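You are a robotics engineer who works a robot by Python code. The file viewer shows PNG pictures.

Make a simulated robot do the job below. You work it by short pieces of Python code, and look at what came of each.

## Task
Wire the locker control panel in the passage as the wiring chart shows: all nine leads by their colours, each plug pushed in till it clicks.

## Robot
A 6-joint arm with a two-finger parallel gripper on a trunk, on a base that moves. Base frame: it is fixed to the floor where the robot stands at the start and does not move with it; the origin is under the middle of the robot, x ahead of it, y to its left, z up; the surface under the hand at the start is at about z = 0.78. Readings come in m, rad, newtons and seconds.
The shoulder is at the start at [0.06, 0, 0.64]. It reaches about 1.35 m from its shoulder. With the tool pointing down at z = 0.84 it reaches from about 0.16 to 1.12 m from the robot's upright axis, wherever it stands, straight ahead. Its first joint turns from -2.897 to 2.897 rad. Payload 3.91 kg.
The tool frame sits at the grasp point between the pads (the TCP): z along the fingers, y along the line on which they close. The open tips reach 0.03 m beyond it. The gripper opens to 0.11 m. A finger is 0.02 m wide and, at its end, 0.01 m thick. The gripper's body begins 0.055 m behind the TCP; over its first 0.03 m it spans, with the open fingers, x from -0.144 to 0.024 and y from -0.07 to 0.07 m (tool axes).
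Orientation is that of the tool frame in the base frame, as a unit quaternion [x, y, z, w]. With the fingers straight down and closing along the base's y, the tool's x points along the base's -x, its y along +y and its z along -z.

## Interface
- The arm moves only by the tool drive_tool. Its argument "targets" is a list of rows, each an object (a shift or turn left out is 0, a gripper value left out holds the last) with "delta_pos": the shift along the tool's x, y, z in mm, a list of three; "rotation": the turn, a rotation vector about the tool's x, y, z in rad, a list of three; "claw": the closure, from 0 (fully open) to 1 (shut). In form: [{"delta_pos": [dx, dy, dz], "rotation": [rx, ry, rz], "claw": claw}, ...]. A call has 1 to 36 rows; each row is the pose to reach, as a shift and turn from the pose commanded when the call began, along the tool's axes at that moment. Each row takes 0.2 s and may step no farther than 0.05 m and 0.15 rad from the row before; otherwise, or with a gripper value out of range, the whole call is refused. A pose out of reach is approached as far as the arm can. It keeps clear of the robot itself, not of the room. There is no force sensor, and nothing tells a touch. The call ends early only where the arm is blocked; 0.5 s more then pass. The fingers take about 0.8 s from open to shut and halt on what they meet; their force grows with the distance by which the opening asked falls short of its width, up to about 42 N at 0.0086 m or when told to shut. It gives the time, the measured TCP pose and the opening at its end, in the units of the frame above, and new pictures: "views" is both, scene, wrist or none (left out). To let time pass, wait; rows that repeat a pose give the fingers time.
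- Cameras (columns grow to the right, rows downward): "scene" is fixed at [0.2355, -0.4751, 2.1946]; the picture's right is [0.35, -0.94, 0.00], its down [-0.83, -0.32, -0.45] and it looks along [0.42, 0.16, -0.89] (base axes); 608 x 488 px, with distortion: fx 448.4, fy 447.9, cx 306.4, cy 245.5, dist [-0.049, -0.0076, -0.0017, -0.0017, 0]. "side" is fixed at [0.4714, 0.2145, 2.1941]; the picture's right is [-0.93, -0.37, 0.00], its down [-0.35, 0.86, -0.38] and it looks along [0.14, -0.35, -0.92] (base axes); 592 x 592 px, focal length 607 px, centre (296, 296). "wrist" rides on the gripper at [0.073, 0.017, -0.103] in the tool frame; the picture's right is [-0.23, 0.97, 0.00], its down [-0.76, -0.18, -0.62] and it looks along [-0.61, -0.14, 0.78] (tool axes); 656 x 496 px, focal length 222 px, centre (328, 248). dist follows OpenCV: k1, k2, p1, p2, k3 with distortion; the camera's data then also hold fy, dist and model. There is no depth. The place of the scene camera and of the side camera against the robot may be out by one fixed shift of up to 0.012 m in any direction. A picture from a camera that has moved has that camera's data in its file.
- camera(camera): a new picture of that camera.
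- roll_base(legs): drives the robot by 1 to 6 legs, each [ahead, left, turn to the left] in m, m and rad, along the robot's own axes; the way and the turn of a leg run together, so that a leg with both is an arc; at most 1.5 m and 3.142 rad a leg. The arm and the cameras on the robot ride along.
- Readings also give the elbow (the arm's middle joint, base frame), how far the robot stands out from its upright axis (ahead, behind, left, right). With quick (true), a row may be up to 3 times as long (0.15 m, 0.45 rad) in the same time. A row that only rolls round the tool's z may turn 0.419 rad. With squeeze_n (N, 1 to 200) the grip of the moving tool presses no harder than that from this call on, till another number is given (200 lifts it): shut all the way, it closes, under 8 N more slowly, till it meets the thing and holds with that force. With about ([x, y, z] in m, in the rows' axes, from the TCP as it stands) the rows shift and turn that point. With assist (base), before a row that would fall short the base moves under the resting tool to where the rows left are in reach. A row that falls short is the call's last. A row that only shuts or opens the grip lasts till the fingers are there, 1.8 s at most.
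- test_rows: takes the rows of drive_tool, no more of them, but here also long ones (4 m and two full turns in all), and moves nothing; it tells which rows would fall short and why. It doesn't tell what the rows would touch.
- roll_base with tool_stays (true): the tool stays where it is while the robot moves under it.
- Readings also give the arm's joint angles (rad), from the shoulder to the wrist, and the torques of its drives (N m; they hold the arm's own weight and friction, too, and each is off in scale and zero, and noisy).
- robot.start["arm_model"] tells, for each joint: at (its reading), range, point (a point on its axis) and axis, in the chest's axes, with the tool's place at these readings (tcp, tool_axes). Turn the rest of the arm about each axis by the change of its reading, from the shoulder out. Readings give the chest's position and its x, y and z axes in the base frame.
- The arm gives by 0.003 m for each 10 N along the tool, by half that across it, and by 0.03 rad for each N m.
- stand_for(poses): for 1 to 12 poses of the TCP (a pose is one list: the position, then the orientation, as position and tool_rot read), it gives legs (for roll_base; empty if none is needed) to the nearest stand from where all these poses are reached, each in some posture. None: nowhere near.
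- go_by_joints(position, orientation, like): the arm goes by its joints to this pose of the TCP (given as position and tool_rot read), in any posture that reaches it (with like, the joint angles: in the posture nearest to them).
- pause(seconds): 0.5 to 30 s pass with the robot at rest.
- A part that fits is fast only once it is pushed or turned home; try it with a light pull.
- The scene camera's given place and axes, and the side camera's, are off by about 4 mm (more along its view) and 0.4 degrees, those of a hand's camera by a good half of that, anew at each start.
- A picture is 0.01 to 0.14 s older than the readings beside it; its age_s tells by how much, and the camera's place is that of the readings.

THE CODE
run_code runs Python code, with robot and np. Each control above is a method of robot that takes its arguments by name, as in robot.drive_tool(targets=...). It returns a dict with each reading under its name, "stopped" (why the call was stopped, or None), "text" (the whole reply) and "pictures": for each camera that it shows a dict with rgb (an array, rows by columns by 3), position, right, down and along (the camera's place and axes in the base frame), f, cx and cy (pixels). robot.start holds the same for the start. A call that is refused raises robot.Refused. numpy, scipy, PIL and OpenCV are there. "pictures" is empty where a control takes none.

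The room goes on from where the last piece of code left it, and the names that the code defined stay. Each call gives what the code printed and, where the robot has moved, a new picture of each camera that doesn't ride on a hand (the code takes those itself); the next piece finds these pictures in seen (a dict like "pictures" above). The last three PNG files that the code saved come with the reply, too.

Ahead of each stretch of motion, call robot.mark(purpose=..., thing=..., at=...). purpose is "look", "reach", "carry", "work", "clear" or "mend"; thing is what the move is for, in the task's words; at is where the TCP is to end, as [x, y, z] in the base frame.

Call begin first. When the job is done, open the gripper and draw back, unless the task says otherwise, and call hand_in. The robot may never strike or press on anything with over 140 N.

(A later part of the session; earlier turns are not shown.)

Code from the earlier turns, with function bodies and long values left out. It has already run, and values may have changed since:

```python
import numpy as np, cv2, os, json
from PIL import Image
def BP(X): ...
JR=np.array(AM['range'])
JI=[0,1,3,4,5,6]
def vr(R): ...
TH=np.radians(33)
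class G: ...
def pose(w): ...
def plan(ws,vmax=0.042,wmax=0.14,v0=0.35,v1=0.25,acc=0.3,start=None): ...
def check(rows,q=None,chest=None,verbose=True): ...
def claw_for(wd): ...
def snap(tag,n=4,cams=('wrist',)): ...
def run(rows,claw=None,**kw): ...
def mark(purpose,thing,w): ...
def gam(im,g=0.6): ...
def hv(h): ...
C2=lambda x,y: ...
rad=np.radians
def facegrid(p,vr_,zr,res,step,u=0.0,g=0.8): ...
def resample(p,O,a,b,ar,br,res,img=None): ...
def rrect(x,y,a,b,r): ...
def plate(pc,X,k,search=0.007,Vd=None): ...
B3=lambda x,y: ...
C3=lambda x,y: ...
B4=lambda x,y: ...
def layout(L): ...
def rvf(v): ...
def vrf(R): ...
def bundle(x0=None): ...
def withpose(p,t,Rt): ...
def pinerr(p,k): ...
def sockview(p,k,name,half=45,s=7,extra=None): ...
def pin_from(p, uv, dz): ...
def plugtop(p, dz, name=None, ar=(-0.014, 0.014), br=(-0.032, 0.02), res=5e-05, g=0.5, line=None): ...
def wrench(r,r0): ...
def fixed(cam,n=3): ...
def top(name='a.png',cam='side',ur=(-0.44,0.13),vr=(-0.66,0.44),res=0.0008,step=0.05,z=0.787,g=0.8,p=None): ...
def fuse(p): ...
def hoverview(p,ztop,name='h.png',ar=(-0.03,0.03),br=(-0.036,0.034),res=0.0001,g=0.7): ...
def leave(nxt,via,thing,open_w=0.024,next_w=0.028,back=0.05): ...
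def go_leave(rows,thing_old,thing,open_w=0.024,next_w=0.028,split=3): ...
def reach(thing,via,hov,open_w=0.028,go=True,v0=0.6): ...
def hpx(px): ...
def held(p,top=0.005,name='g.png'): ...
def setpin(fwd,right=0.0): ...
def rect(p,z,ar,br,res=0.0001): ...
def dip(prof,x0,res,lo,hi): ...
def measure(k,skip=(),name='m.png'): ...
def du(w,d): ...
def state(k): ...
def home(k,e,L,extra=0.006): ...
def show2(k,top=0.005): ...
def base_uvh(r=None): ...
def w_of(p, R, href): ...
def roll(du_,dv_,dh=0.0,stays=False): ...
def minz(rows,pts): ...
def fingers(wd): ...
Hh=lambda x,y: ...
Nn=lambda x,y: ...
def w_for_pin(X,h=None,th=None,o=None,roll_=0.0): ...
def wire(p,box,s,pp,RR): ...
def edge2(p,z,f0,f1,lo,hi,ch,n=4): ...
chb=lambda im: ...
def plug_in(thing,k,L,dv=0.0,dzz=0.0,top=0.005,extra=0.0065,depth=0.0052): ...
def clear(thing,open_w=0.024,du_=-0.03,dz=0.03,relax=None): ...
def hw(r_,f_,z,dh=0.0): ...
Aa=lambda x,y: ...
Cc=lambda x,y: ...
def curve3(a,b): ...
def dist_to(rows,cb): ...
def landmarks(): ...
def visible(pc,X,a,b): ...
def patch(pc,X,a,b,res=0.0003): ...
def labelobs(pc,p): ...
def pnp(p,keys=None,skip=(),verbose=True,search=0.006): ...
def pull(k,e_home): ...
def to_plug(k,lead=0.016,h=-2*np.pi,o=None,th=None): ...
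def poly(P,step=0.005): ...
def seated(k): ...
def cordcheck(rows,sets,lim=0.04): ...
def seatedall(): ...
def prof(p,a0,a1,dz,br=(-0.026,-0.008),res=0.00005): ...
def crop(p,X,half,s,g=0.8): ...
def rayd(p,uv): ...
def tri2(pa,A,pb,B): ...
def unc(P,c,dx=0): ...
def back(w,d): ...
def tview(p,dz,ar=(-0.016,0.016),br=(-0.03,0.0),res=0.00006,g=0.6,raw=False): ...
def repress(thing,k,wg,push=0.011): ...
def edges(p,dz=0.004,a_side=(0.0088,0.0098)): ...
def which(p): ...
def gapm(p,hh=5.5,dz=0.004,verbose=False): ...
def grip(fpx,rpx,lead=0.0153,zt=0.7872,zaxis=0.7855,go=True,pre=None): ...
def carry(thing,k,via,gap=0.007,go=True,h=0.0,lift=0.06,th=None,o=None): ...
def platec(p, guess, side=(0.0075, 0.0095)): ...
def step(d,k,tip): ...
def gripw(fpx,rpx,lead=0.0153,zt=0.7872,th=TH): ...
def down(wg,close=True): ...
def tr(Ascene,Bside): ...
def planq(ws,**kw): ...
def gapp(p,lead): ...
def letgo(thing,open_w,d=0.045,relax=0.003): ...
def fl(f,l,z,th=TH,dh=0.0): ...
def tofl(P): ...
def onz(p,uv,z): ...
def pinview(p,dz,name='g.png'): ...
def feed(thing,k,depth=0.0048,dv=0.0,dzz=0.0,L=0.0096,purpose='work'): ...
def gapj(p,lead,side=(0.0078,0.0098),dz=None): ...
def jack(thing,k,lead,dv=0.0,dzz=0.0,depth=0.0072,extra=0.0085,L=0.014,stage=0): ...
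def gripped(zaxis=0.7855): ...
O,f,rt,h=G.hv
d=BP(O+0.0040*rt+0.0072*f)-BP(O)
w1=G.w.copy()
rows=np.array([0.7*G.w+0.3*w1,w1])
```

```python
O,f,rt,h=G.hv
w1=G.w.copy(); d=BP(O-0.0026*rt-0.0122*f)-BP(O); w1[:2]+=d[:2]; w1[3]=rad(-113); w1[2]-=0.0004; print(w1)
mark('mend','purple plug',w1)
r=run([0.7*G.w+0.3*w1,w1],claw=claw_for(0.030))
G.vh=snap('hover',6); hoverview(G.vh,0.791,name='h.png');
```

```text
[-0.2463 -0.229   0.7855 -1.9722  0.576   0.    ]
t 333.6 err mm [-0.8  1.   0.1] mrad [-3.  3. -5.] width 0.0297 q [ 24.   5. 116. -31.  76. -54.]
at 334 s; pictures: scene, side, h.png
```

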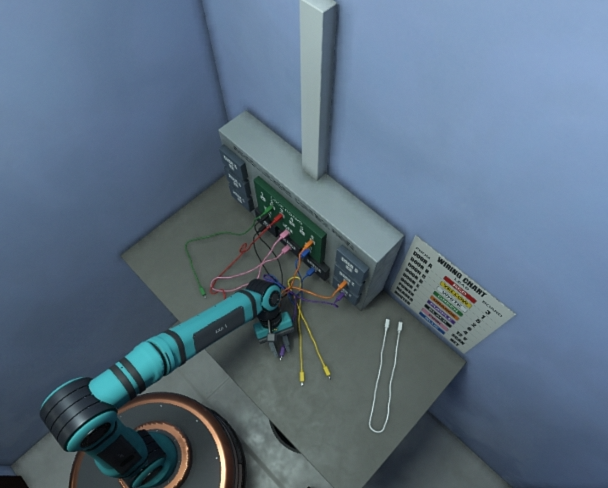

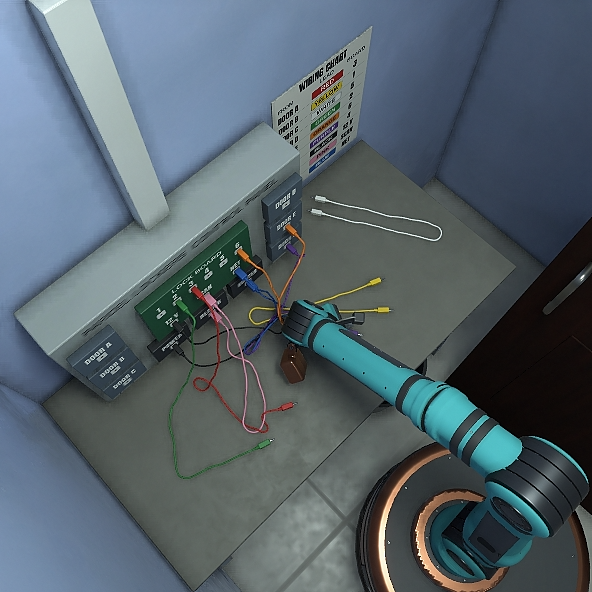

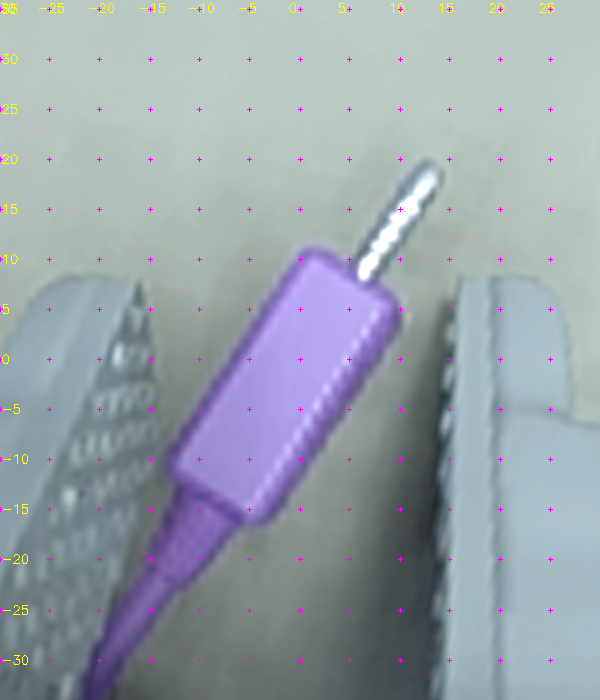

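```python
O,f,rt,h=G.hv
w1=G.w.copy(); d=BP(O-0.0005*rt-0.0035*f)-BP(O); w1[:2]+=d[:2]
mark('mend','purple plug',w1)
r=run([w1,w1,w1],claw=[G.claw,G.claw,1.0]); gripped();
```

```text
t 334.7 err mm [1.2 1.  0.1] mrad [-5.  5. -6.] width 0.0106 q [ 24.   5. 116. -31.  76. -54.]
dz -0.68 cam/read z 1.0 0.1
at 335 s; pictures: scene, side, g.png
```

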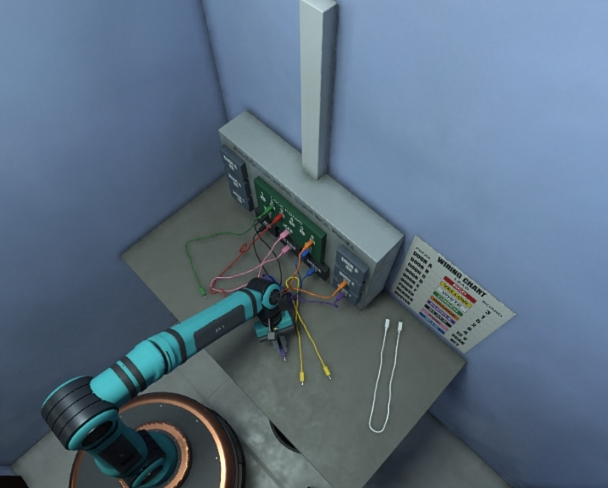

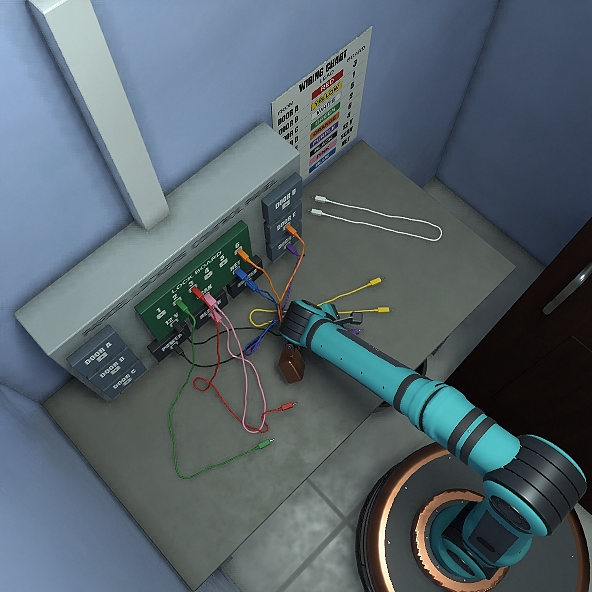

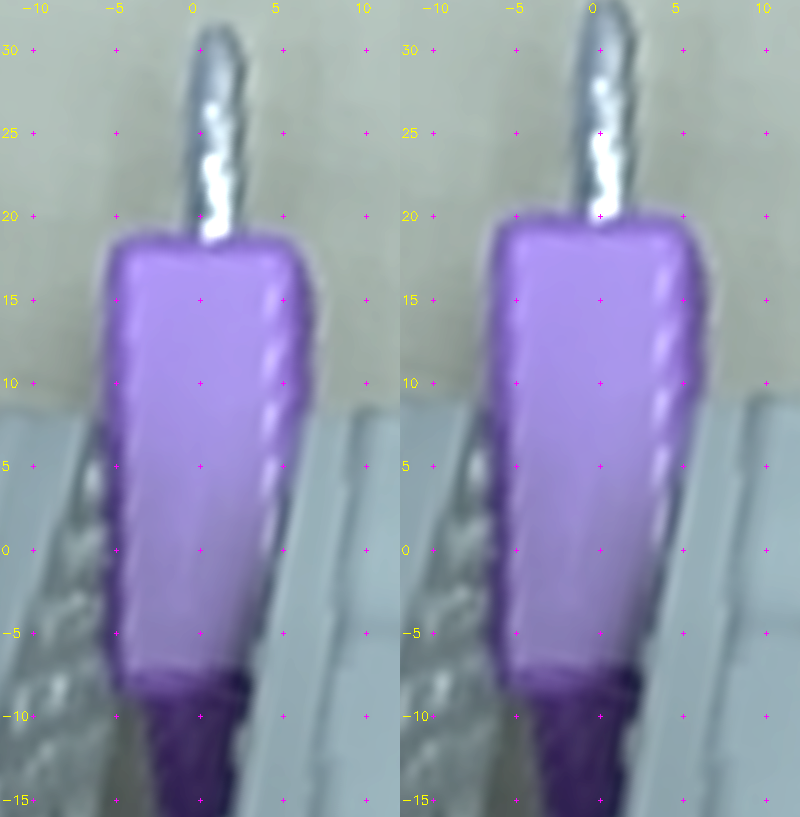

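```python
setpin(33.1,0.25); G.lead=18.8
via=[np.r_[-0.20,-0.145,0.935,rad(-72),TH,0],np.r_[-0.135,-0.055,1.015,rad(-24),TH,0]]
rows=carry('purple plug','4',via,go=False,h=0.006,th=TH+0.018,o=np.array([0.002,0.0022,0.0]),lift=0.06)
print(np.c_[rows[:,:3].round(3),np.degrees(rows[:,3:5]).round()])
print(np.degrees(JR[JI]))
```

```text
19 rows; q end [  17.    3.   91.   -6.   52. -170.] margin [140.  79.  32. 130.  36.   2.] min|q6| 52.0 {('copper', 'table'): 32}
{}
[[  -0.244   -0.225    0.8   -113.      33.   ]
 [  -0.242   -0.221    0.825 -111.      33.   ]
 [  -0.235   -0.209    0.857 -104.      33.   ]
 [  -0.227   -0.194    0.881  -97.      33.   ]
 [  -0.218   -0.178    0.898  -89.      33.   ]
 [  -0.209   -0.163    0.914  -81.      33.   ]
 [  -0.2     -0.148    0.93   -73.      33.   ]
 [  -0.191   -0.133    0.944  -66.      33.   ]
 [  -0.181   -0.119    0.958  -58.      33.   ]
 [  -0.17    -0.104    0.971  -50.      33.   ]
 [  -0.16    -0.09     0.984  -42.      33.   ]
 [  -0.148   -0.076    0.996  -35.      33.   ]
 [  -0.136   -0.063    1.008  -27.      33.   ]
 [  -0.122   -0.05     1.019  -19.      33.   ]
 [  -0.106   -0.04     1.028  -12.      34.   ]
 [  -0.082   -0.031    1.035   -4.      34.   ]
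 [  -0.055   -0.027    1.037   -0.      34.   ]
 [  -0.039   -0.026    1.037    0.      34.   ]
 [  -0.034   -0.026    1.037    0.      34.   ]]
[[-164.      164.    ]
 [ -84.0002  118.0001]
 [   2.0002  146.9998]
 [-164.      164.    ]
 [-115.0001  115.0001]
 [-172.0002  172.0002]]
at 335 s; pictures: none, as the robot has not moved
```

```python
def testrows(ws):
    T=[]
    for w in ws:
        p,R=pose(w); T.append({'delta_pos':(G.R.T@(p-G.p)*1000).tolist(),'rotation':vr(G.R.T@R).tolist()})
    r=robot.test_rows(targets=T); print(r['text'][:600]); return r
ext=[du(rows[-1],0.015),du(rows[-1],0.032)]
testrows(list(rows)+ext+[ext[-1]+[0,0,0,0.02,0,0]])
qs,m,c=check(np.vstack([rows,ext])); print(np.degrees(qs[-8:]).round(1))
```

```text
every row is in reach
21 rows; q end [  17.    6.   88.   -5.   52. -171.] margin [140.  79.  32. 130.  36.   1.] min|q6| 52.0 {('copper', 'table'): 32, ('body', 'panel'): 38, ('cam', 'panel'): 19}
[[  13.8   -4.   100.8  -19.7   55.3 -142.3]
 [  14.6   -3.1   99.   -14.8   53.4 -152.5]
 [  15.7   -1.3   96.4   -9.4   52.1 -163. ]
 [  16.5    1.2   93.6   -6.3   51.7 -168.7]
 [  16.8    2.7   91.9   -5.6   51.7 -170. ]
 [  16.8    3.2   91.4   -5.5   51.8 -170.1]
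 [  17.     4.6   89.7   -5.4   52.  -170.4]
 [  17.2    6.3   87.7   -5.2   52.3 -170.7]]
at 335 s; pictures: scene, side
```

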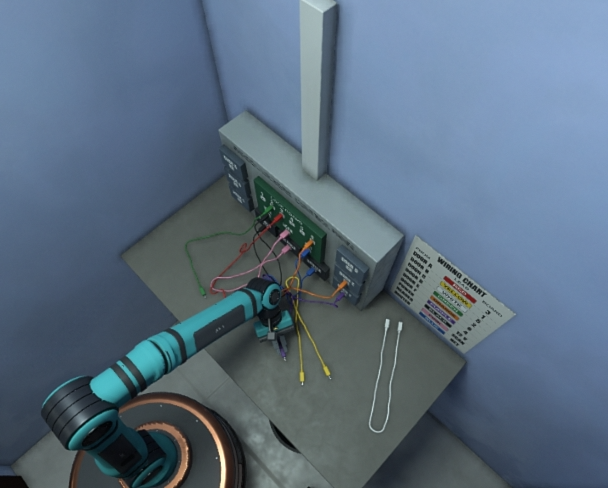

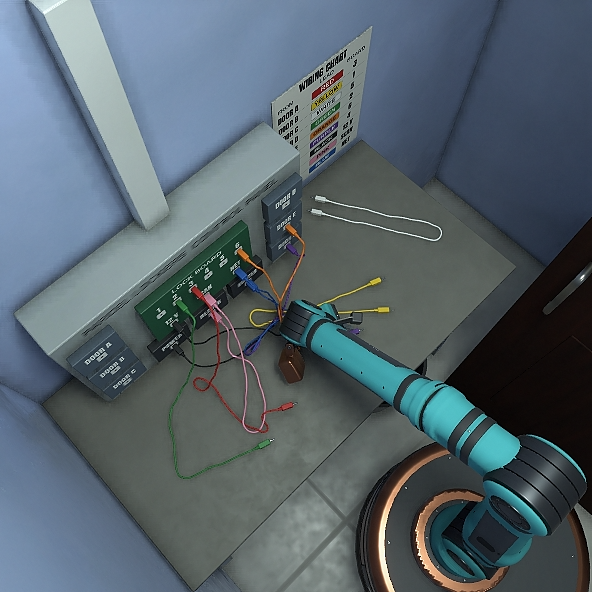

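```python
G.rows=rows; mark('carry','purple plug',rows[-1]); r0=G.r
r=run(rows[:12])
top('a.png','side',ur=(-0.36,0.12),vr=(-0.42,0.2),res=0.0005,step=0.02,z=0.785,g=0.7);
top('b.png','scene',ur=(-0.36,0.12),vr=(-0.42,0.2),res=0.0005,step=0.02,z=0.785,g=0.7);
p=snap('cord',4); Image.fromarray(gam(p['rgb'],0.7)).resize((1312,992),Image.LANCZOS).save('w.png')
```

```text
t 337.7 err mm [ 0.6  3.4 -0.3] mrad [-1.  7. -5.] width 0.0106 q [  13.   -5.  103.  -27.   61. -123.]
at 341 s; pictures: scene, side, a.png, b.png, w.png
```

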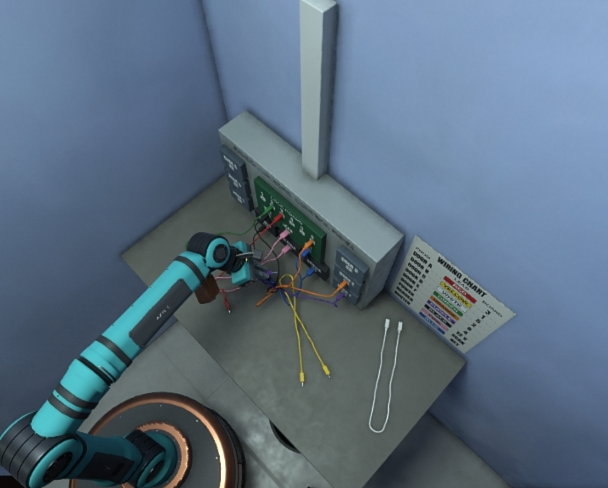

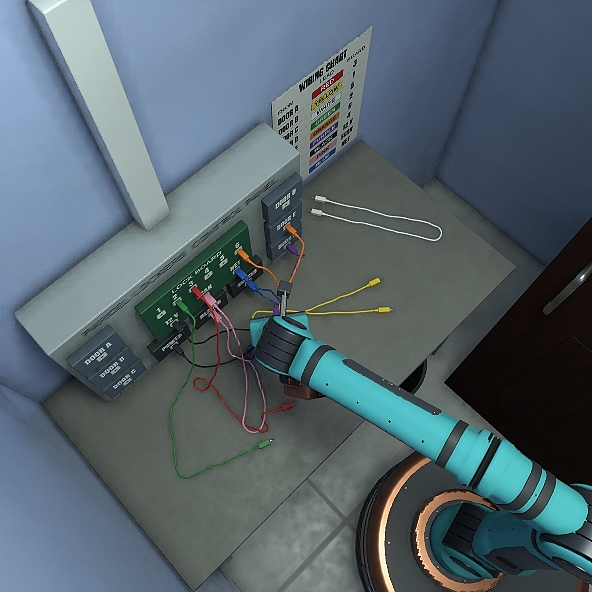

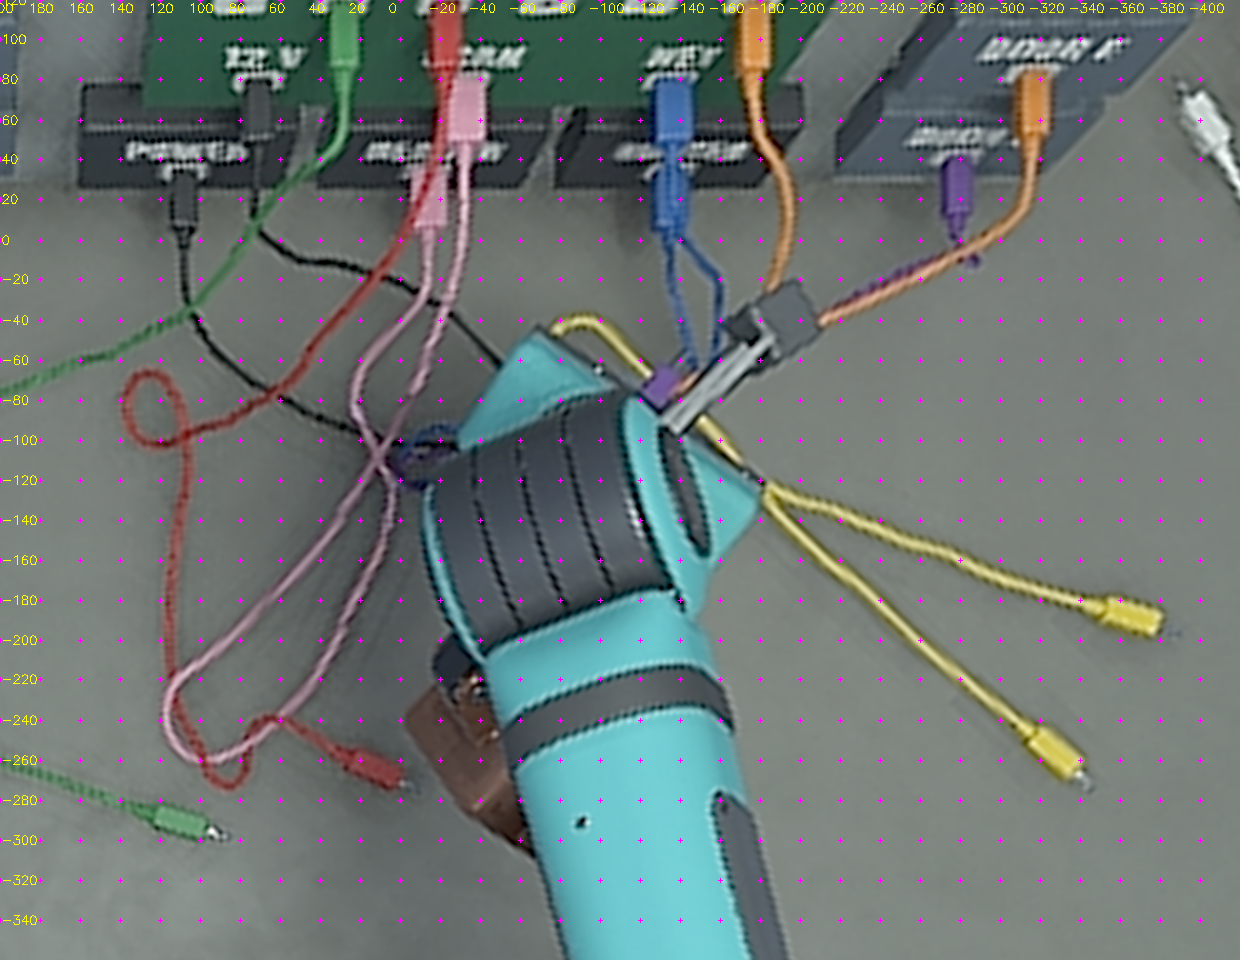

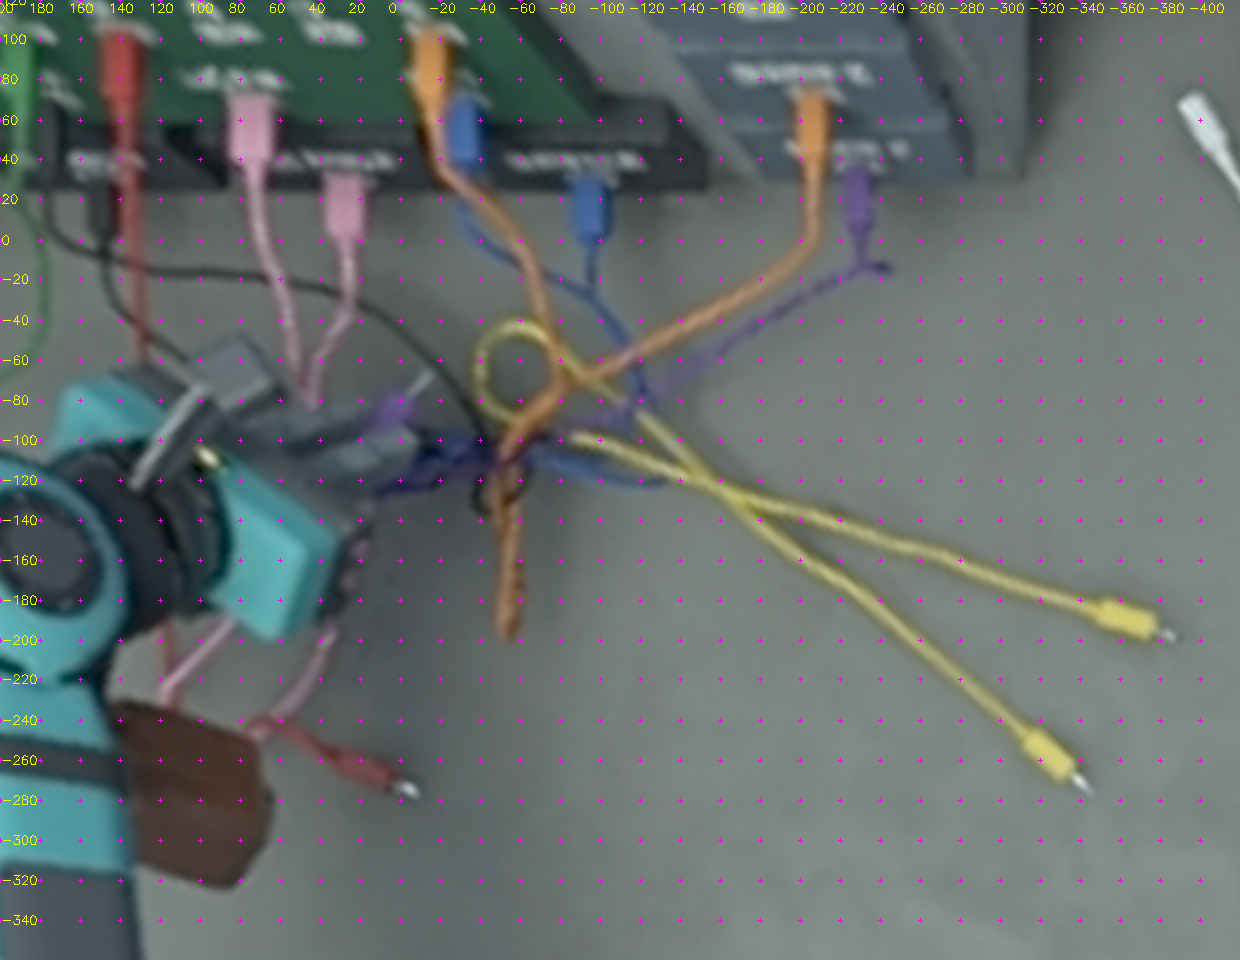

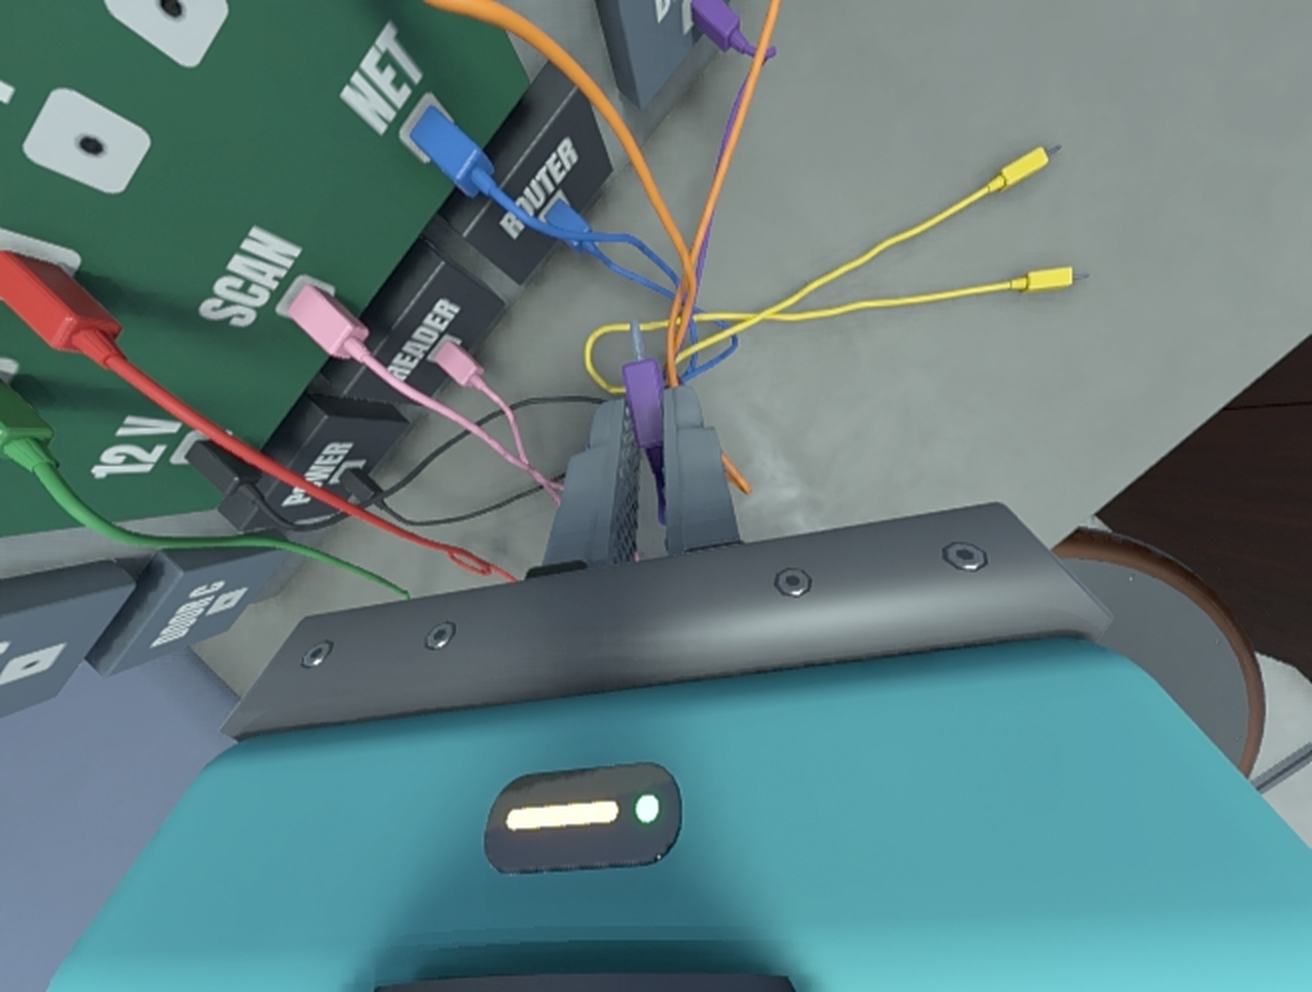

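```python
r=run(G.rows[12:]); measure('4')
top('b.png','scene',ur=(-0.36,0.12),vr=(-0.42,0.2),res=0.0005,step=0.02,z=0.785,g=0.7);
```

```text
t 343.0 err mm [1.6 3.3 2.1] mrad [-0.  2. -7.] width 0.0106 q [  17.    3.   91.   -6.   52. -169.]
pnp ['1', '4', '5'] ['NETt', '1t', '3t', '5t', '6t'] max res 0.6 sd [0.06 0.05 0.1 ] true-cmd [2.  2.2 2.6] [-0.2  2.6 -5.8]
pin - socket (u,v,z) mm [-7.03 -0.11  2.44] tool turn mrad [ -0.2 -15.4   0.2]
face at 40.13
at 343 s; pictures: scene, side, m.png, b.png
```

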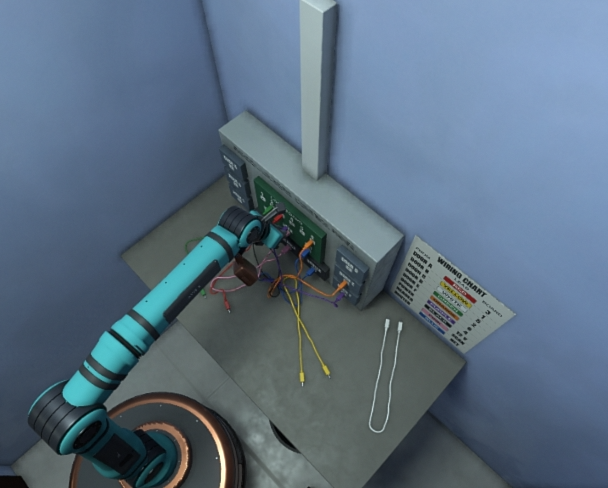

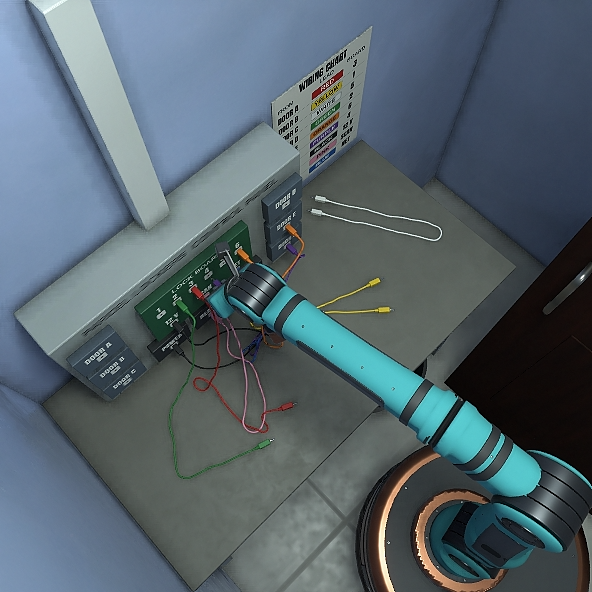

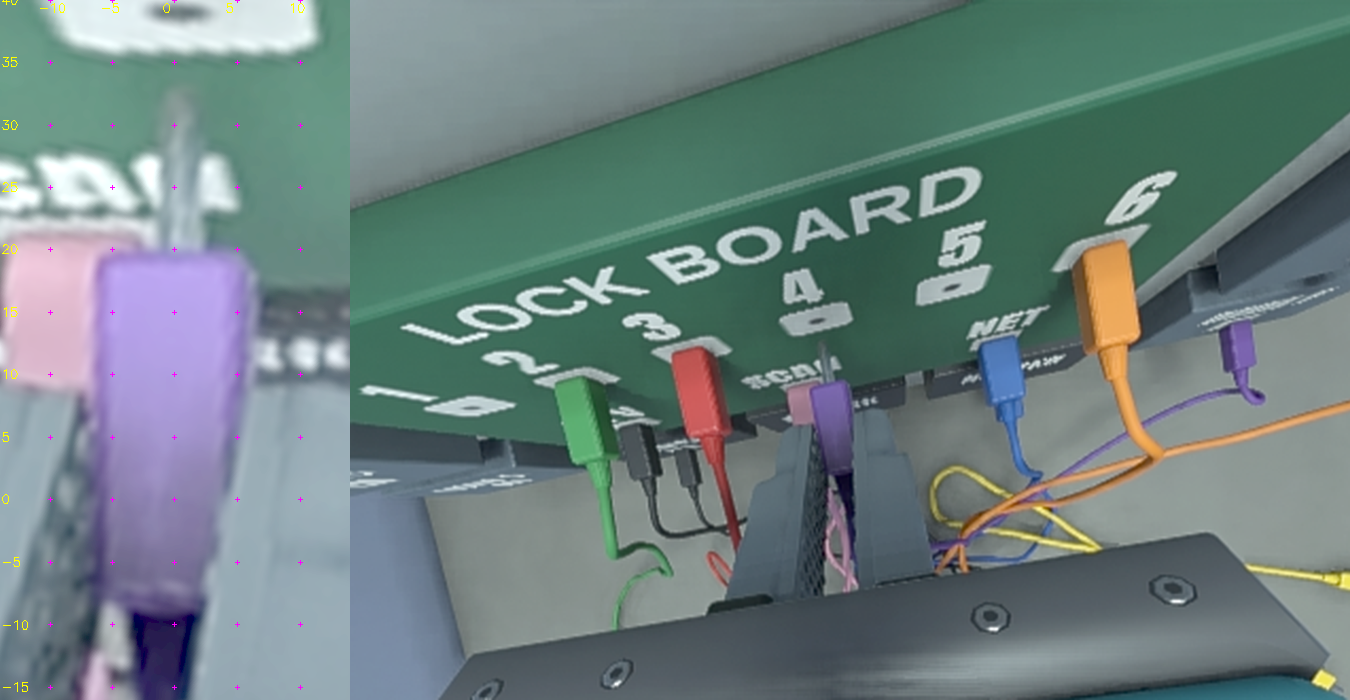

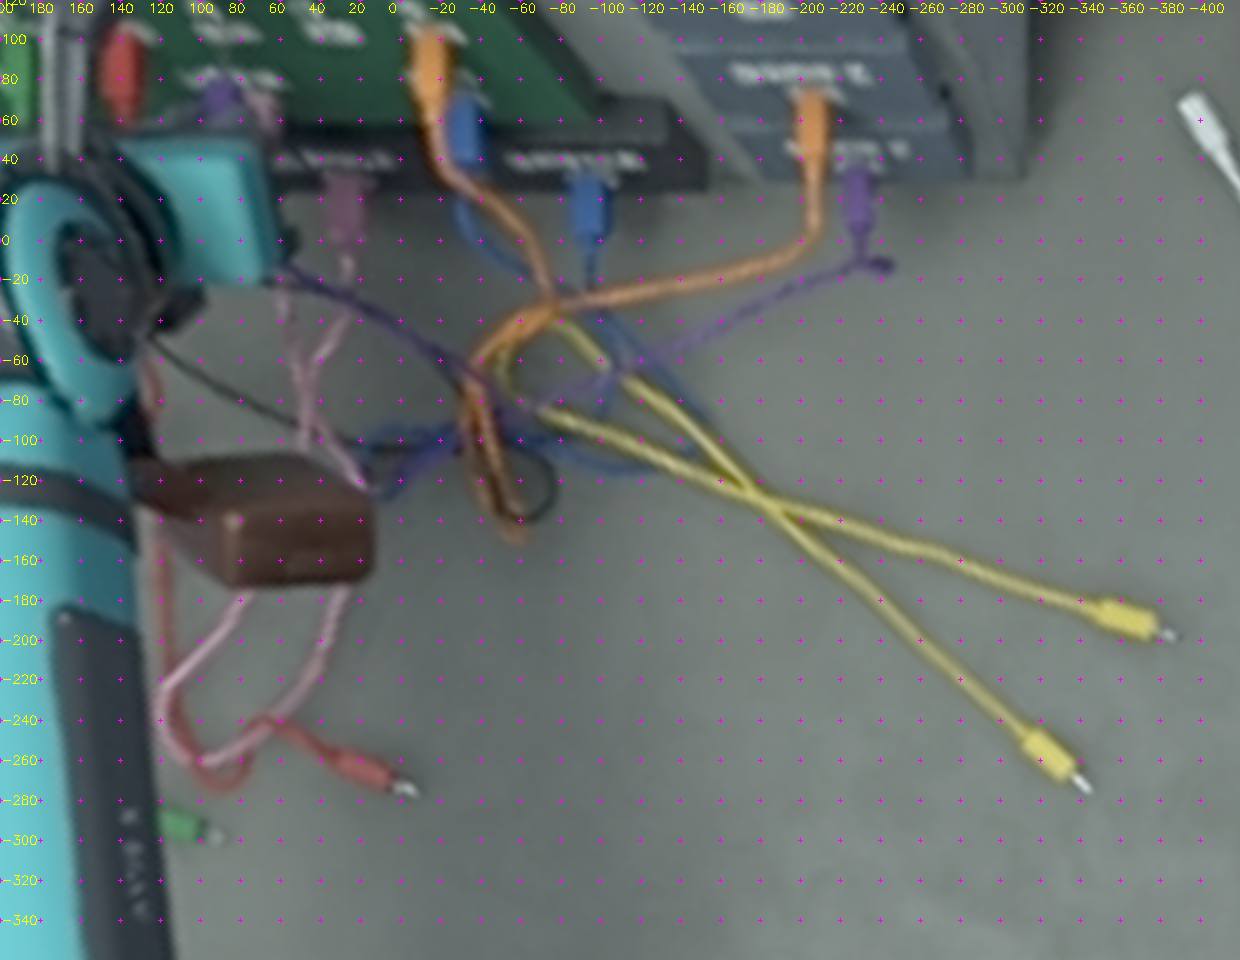

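```python
Image.fromarray(np.hstack([plugtop(p,G.dz+0.0055,ar=(-0.010,0.010),br=(-0.036,0.012),res=0.00006,g=0.8) for p in (G.vg,G.vm)]+[plugtop(p,G.dz,ar=(-0.010,0.010),br=(-0.036,0.012),res=0.00006,g=0.8) for p in (G.vg,G.vm)])).save('g.png')
```

```text
at 343 s; pictures: g.png
```

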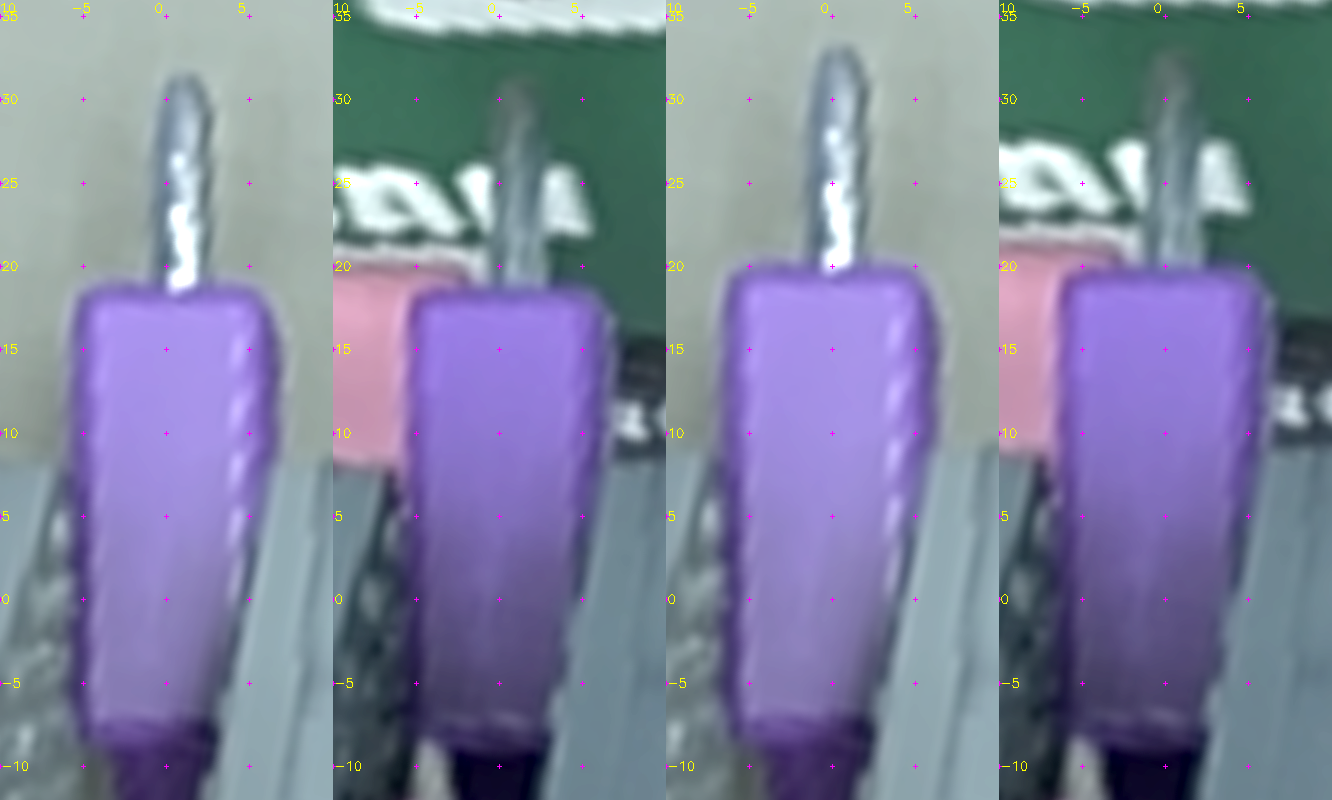

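```python
setpin(32.9,0.45); G.e=pinerr(G.vm,'4')
ok=jack('purple plug','4',18.5)
```

```text
pin - socket (u,v,z) mm [-7.23 -0.31  2.43] tool turn mrad [ -0.2 -15.4   0.2]
t 344.3 err mm [-0.7  3.   0.8] mrad [-1.  0. -3.] width 0.0108 q [  17.    4.   90.   -6.   52. -170.]
pin - socket (u,v,z) mm [4.61 0.04 0.26] tool turn mrad [  0.2 -18.    2.6]
   force [-3.3  2.2  2.3] ['1', '5']
t 345.9 err mm [-7.3  2.4  2.4] mrad [-6. 18. -7.] width 0.0108 q [  17.    6.   88.   -6.   54. -170.]
pin - socket (u,v,z) mm [13.83 -0.08  0.14] tool turn mrad [-3.1  0.5  0.1]
   force [-27.3   0.3  -1.3] ['1', '5']
   gap 0.26 18.77 15.99 19.88 3.87
t 346.7 err mm [2.8 2.1 0.8] mrad [-1. -6. -5.] width 0.0108 q [  17.    5.   89.   -6.   52. -169.]
pin - socket (u,v,z) mm [13.83 -0.11  0.23] tool turn mrad [ -1.  -22.    0.1]
   force [0.5 0.3 4.8] ['1', '5']
   gap 0.48 18.77 15.87 20.21 4.31
holds
at 347 s; pictures: scene, side, m.png
```

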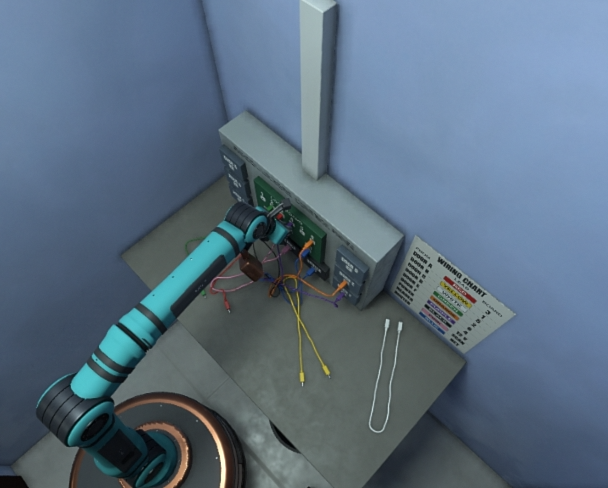

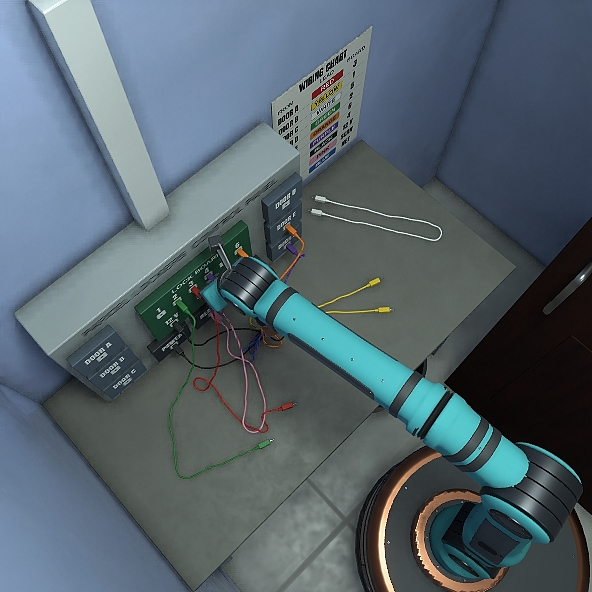

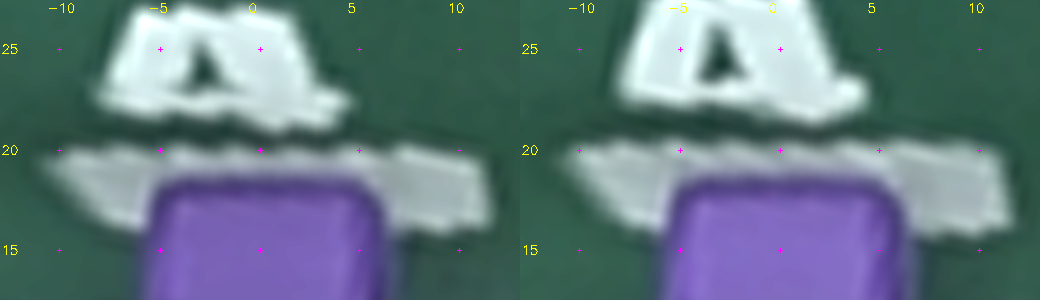

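```python
G.done.add('4')
clear('purple plug',open_w=0.024,du_=-0.045,dz=0.04)
hov=np.r_[np.r_[-0.190,-0.367,0.812]-G.oc,rad(-107),TH,0]
rows=plan([np.r_[-0.16,-0.10,1.04,rad(-28),TH,0],np.r_[-0.20,-0.22,0.95,rad(-68),TH,0],np.r_[-0.195,-0.33,0.86,rad(-100),TH,0],hov],v0=0.6); check(rows); cordcheck(rows,seatedall())
print(np.c_[rows[:,:3].round(3),np.degrees(rows[:,3:5]).round()])
G.rows=rows; g=hov.copy(); g[2]=0.786; mark('reach','yellow plug',g)
n=int(np.argmax(rows[:,1]<-0.19))+1
r=run(rows[:n],claw=claw_for(0.028))
p=snap('look',5); Image.fromarray(gam(p['rgb'],0.7)).resize((1312,992),Image.LANCZOS).save('w.png')
top('a.png','side',ur=(-0.36,0.12),vr=(-0.42,0.2),res=0.0005,step=0.02,z=0.785,g=0.7);
top('b.png','scene',ur=(-0.36,0.12),vr=(-0.42,0.2),res=0.0005,step=0.02,z=0.785,g=0.7);
```

```text
t 348.6 err mm [2.  4.2 0.9] mrad [-2.  6. -5.] width 0.0235 q [  16.    1.   89.   -6.   56. -169.]
16 rows; q end [ 37.   9. 108. -35.  70. -70.] margin [127.  77.  38. 129.  44.   8.] min|q6| 56.0 {}
{('E', 'body'): (34, 13.0), ('E', 'wrist'): (24, 15.0)}
[[  -0.076   -0.038    1.069   -4.      34.   ]
 [  -0.099   -0.057    1.059  -11.      34.   ]
 [  -0.122   -0.078    1.048  -19.      33.   ]
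 [  -0.143   -0.099    1.036  -27.      33.   ]
 [  -0.16    -0.122    1.022  -35.      33.   ]
 [  -0.173   -0.144    1.006  -43.      33.   ]
 [  -0.182   -0.168    0.989  -51.      33.   ]
 [  -0.189   -0.192    0.971  -58.      33.   ]
 [  -0.194   -0.216    0.952  -66.      33.   ]
 [  -0.197   -0.242    0.932  -74.      33.   ]
 [  -0.198   -0.268    0.911  -82.      33.   ]
 [  -0.197   -0.295    0.888  -90.      33.   ]
 [  -0.195   -0.325    0.861  -97.      33.   ]
 [  -0.193   -0.349    0.836 -103.      33.   ]
 [  -0.192   -0.363    0.819 -106.      33.   ]
 [  -0.191   -0.37     0.812 -107.      33.   ]]
t 350.8 err mm [3.1 2.5 1.1] mrad [-1.  5. -4.] width 0.0277 q [  21.   -6.  107.  -32.   66. -107.]
at 351 s; pictures: scene, side, w.png, a.png, b.png
```

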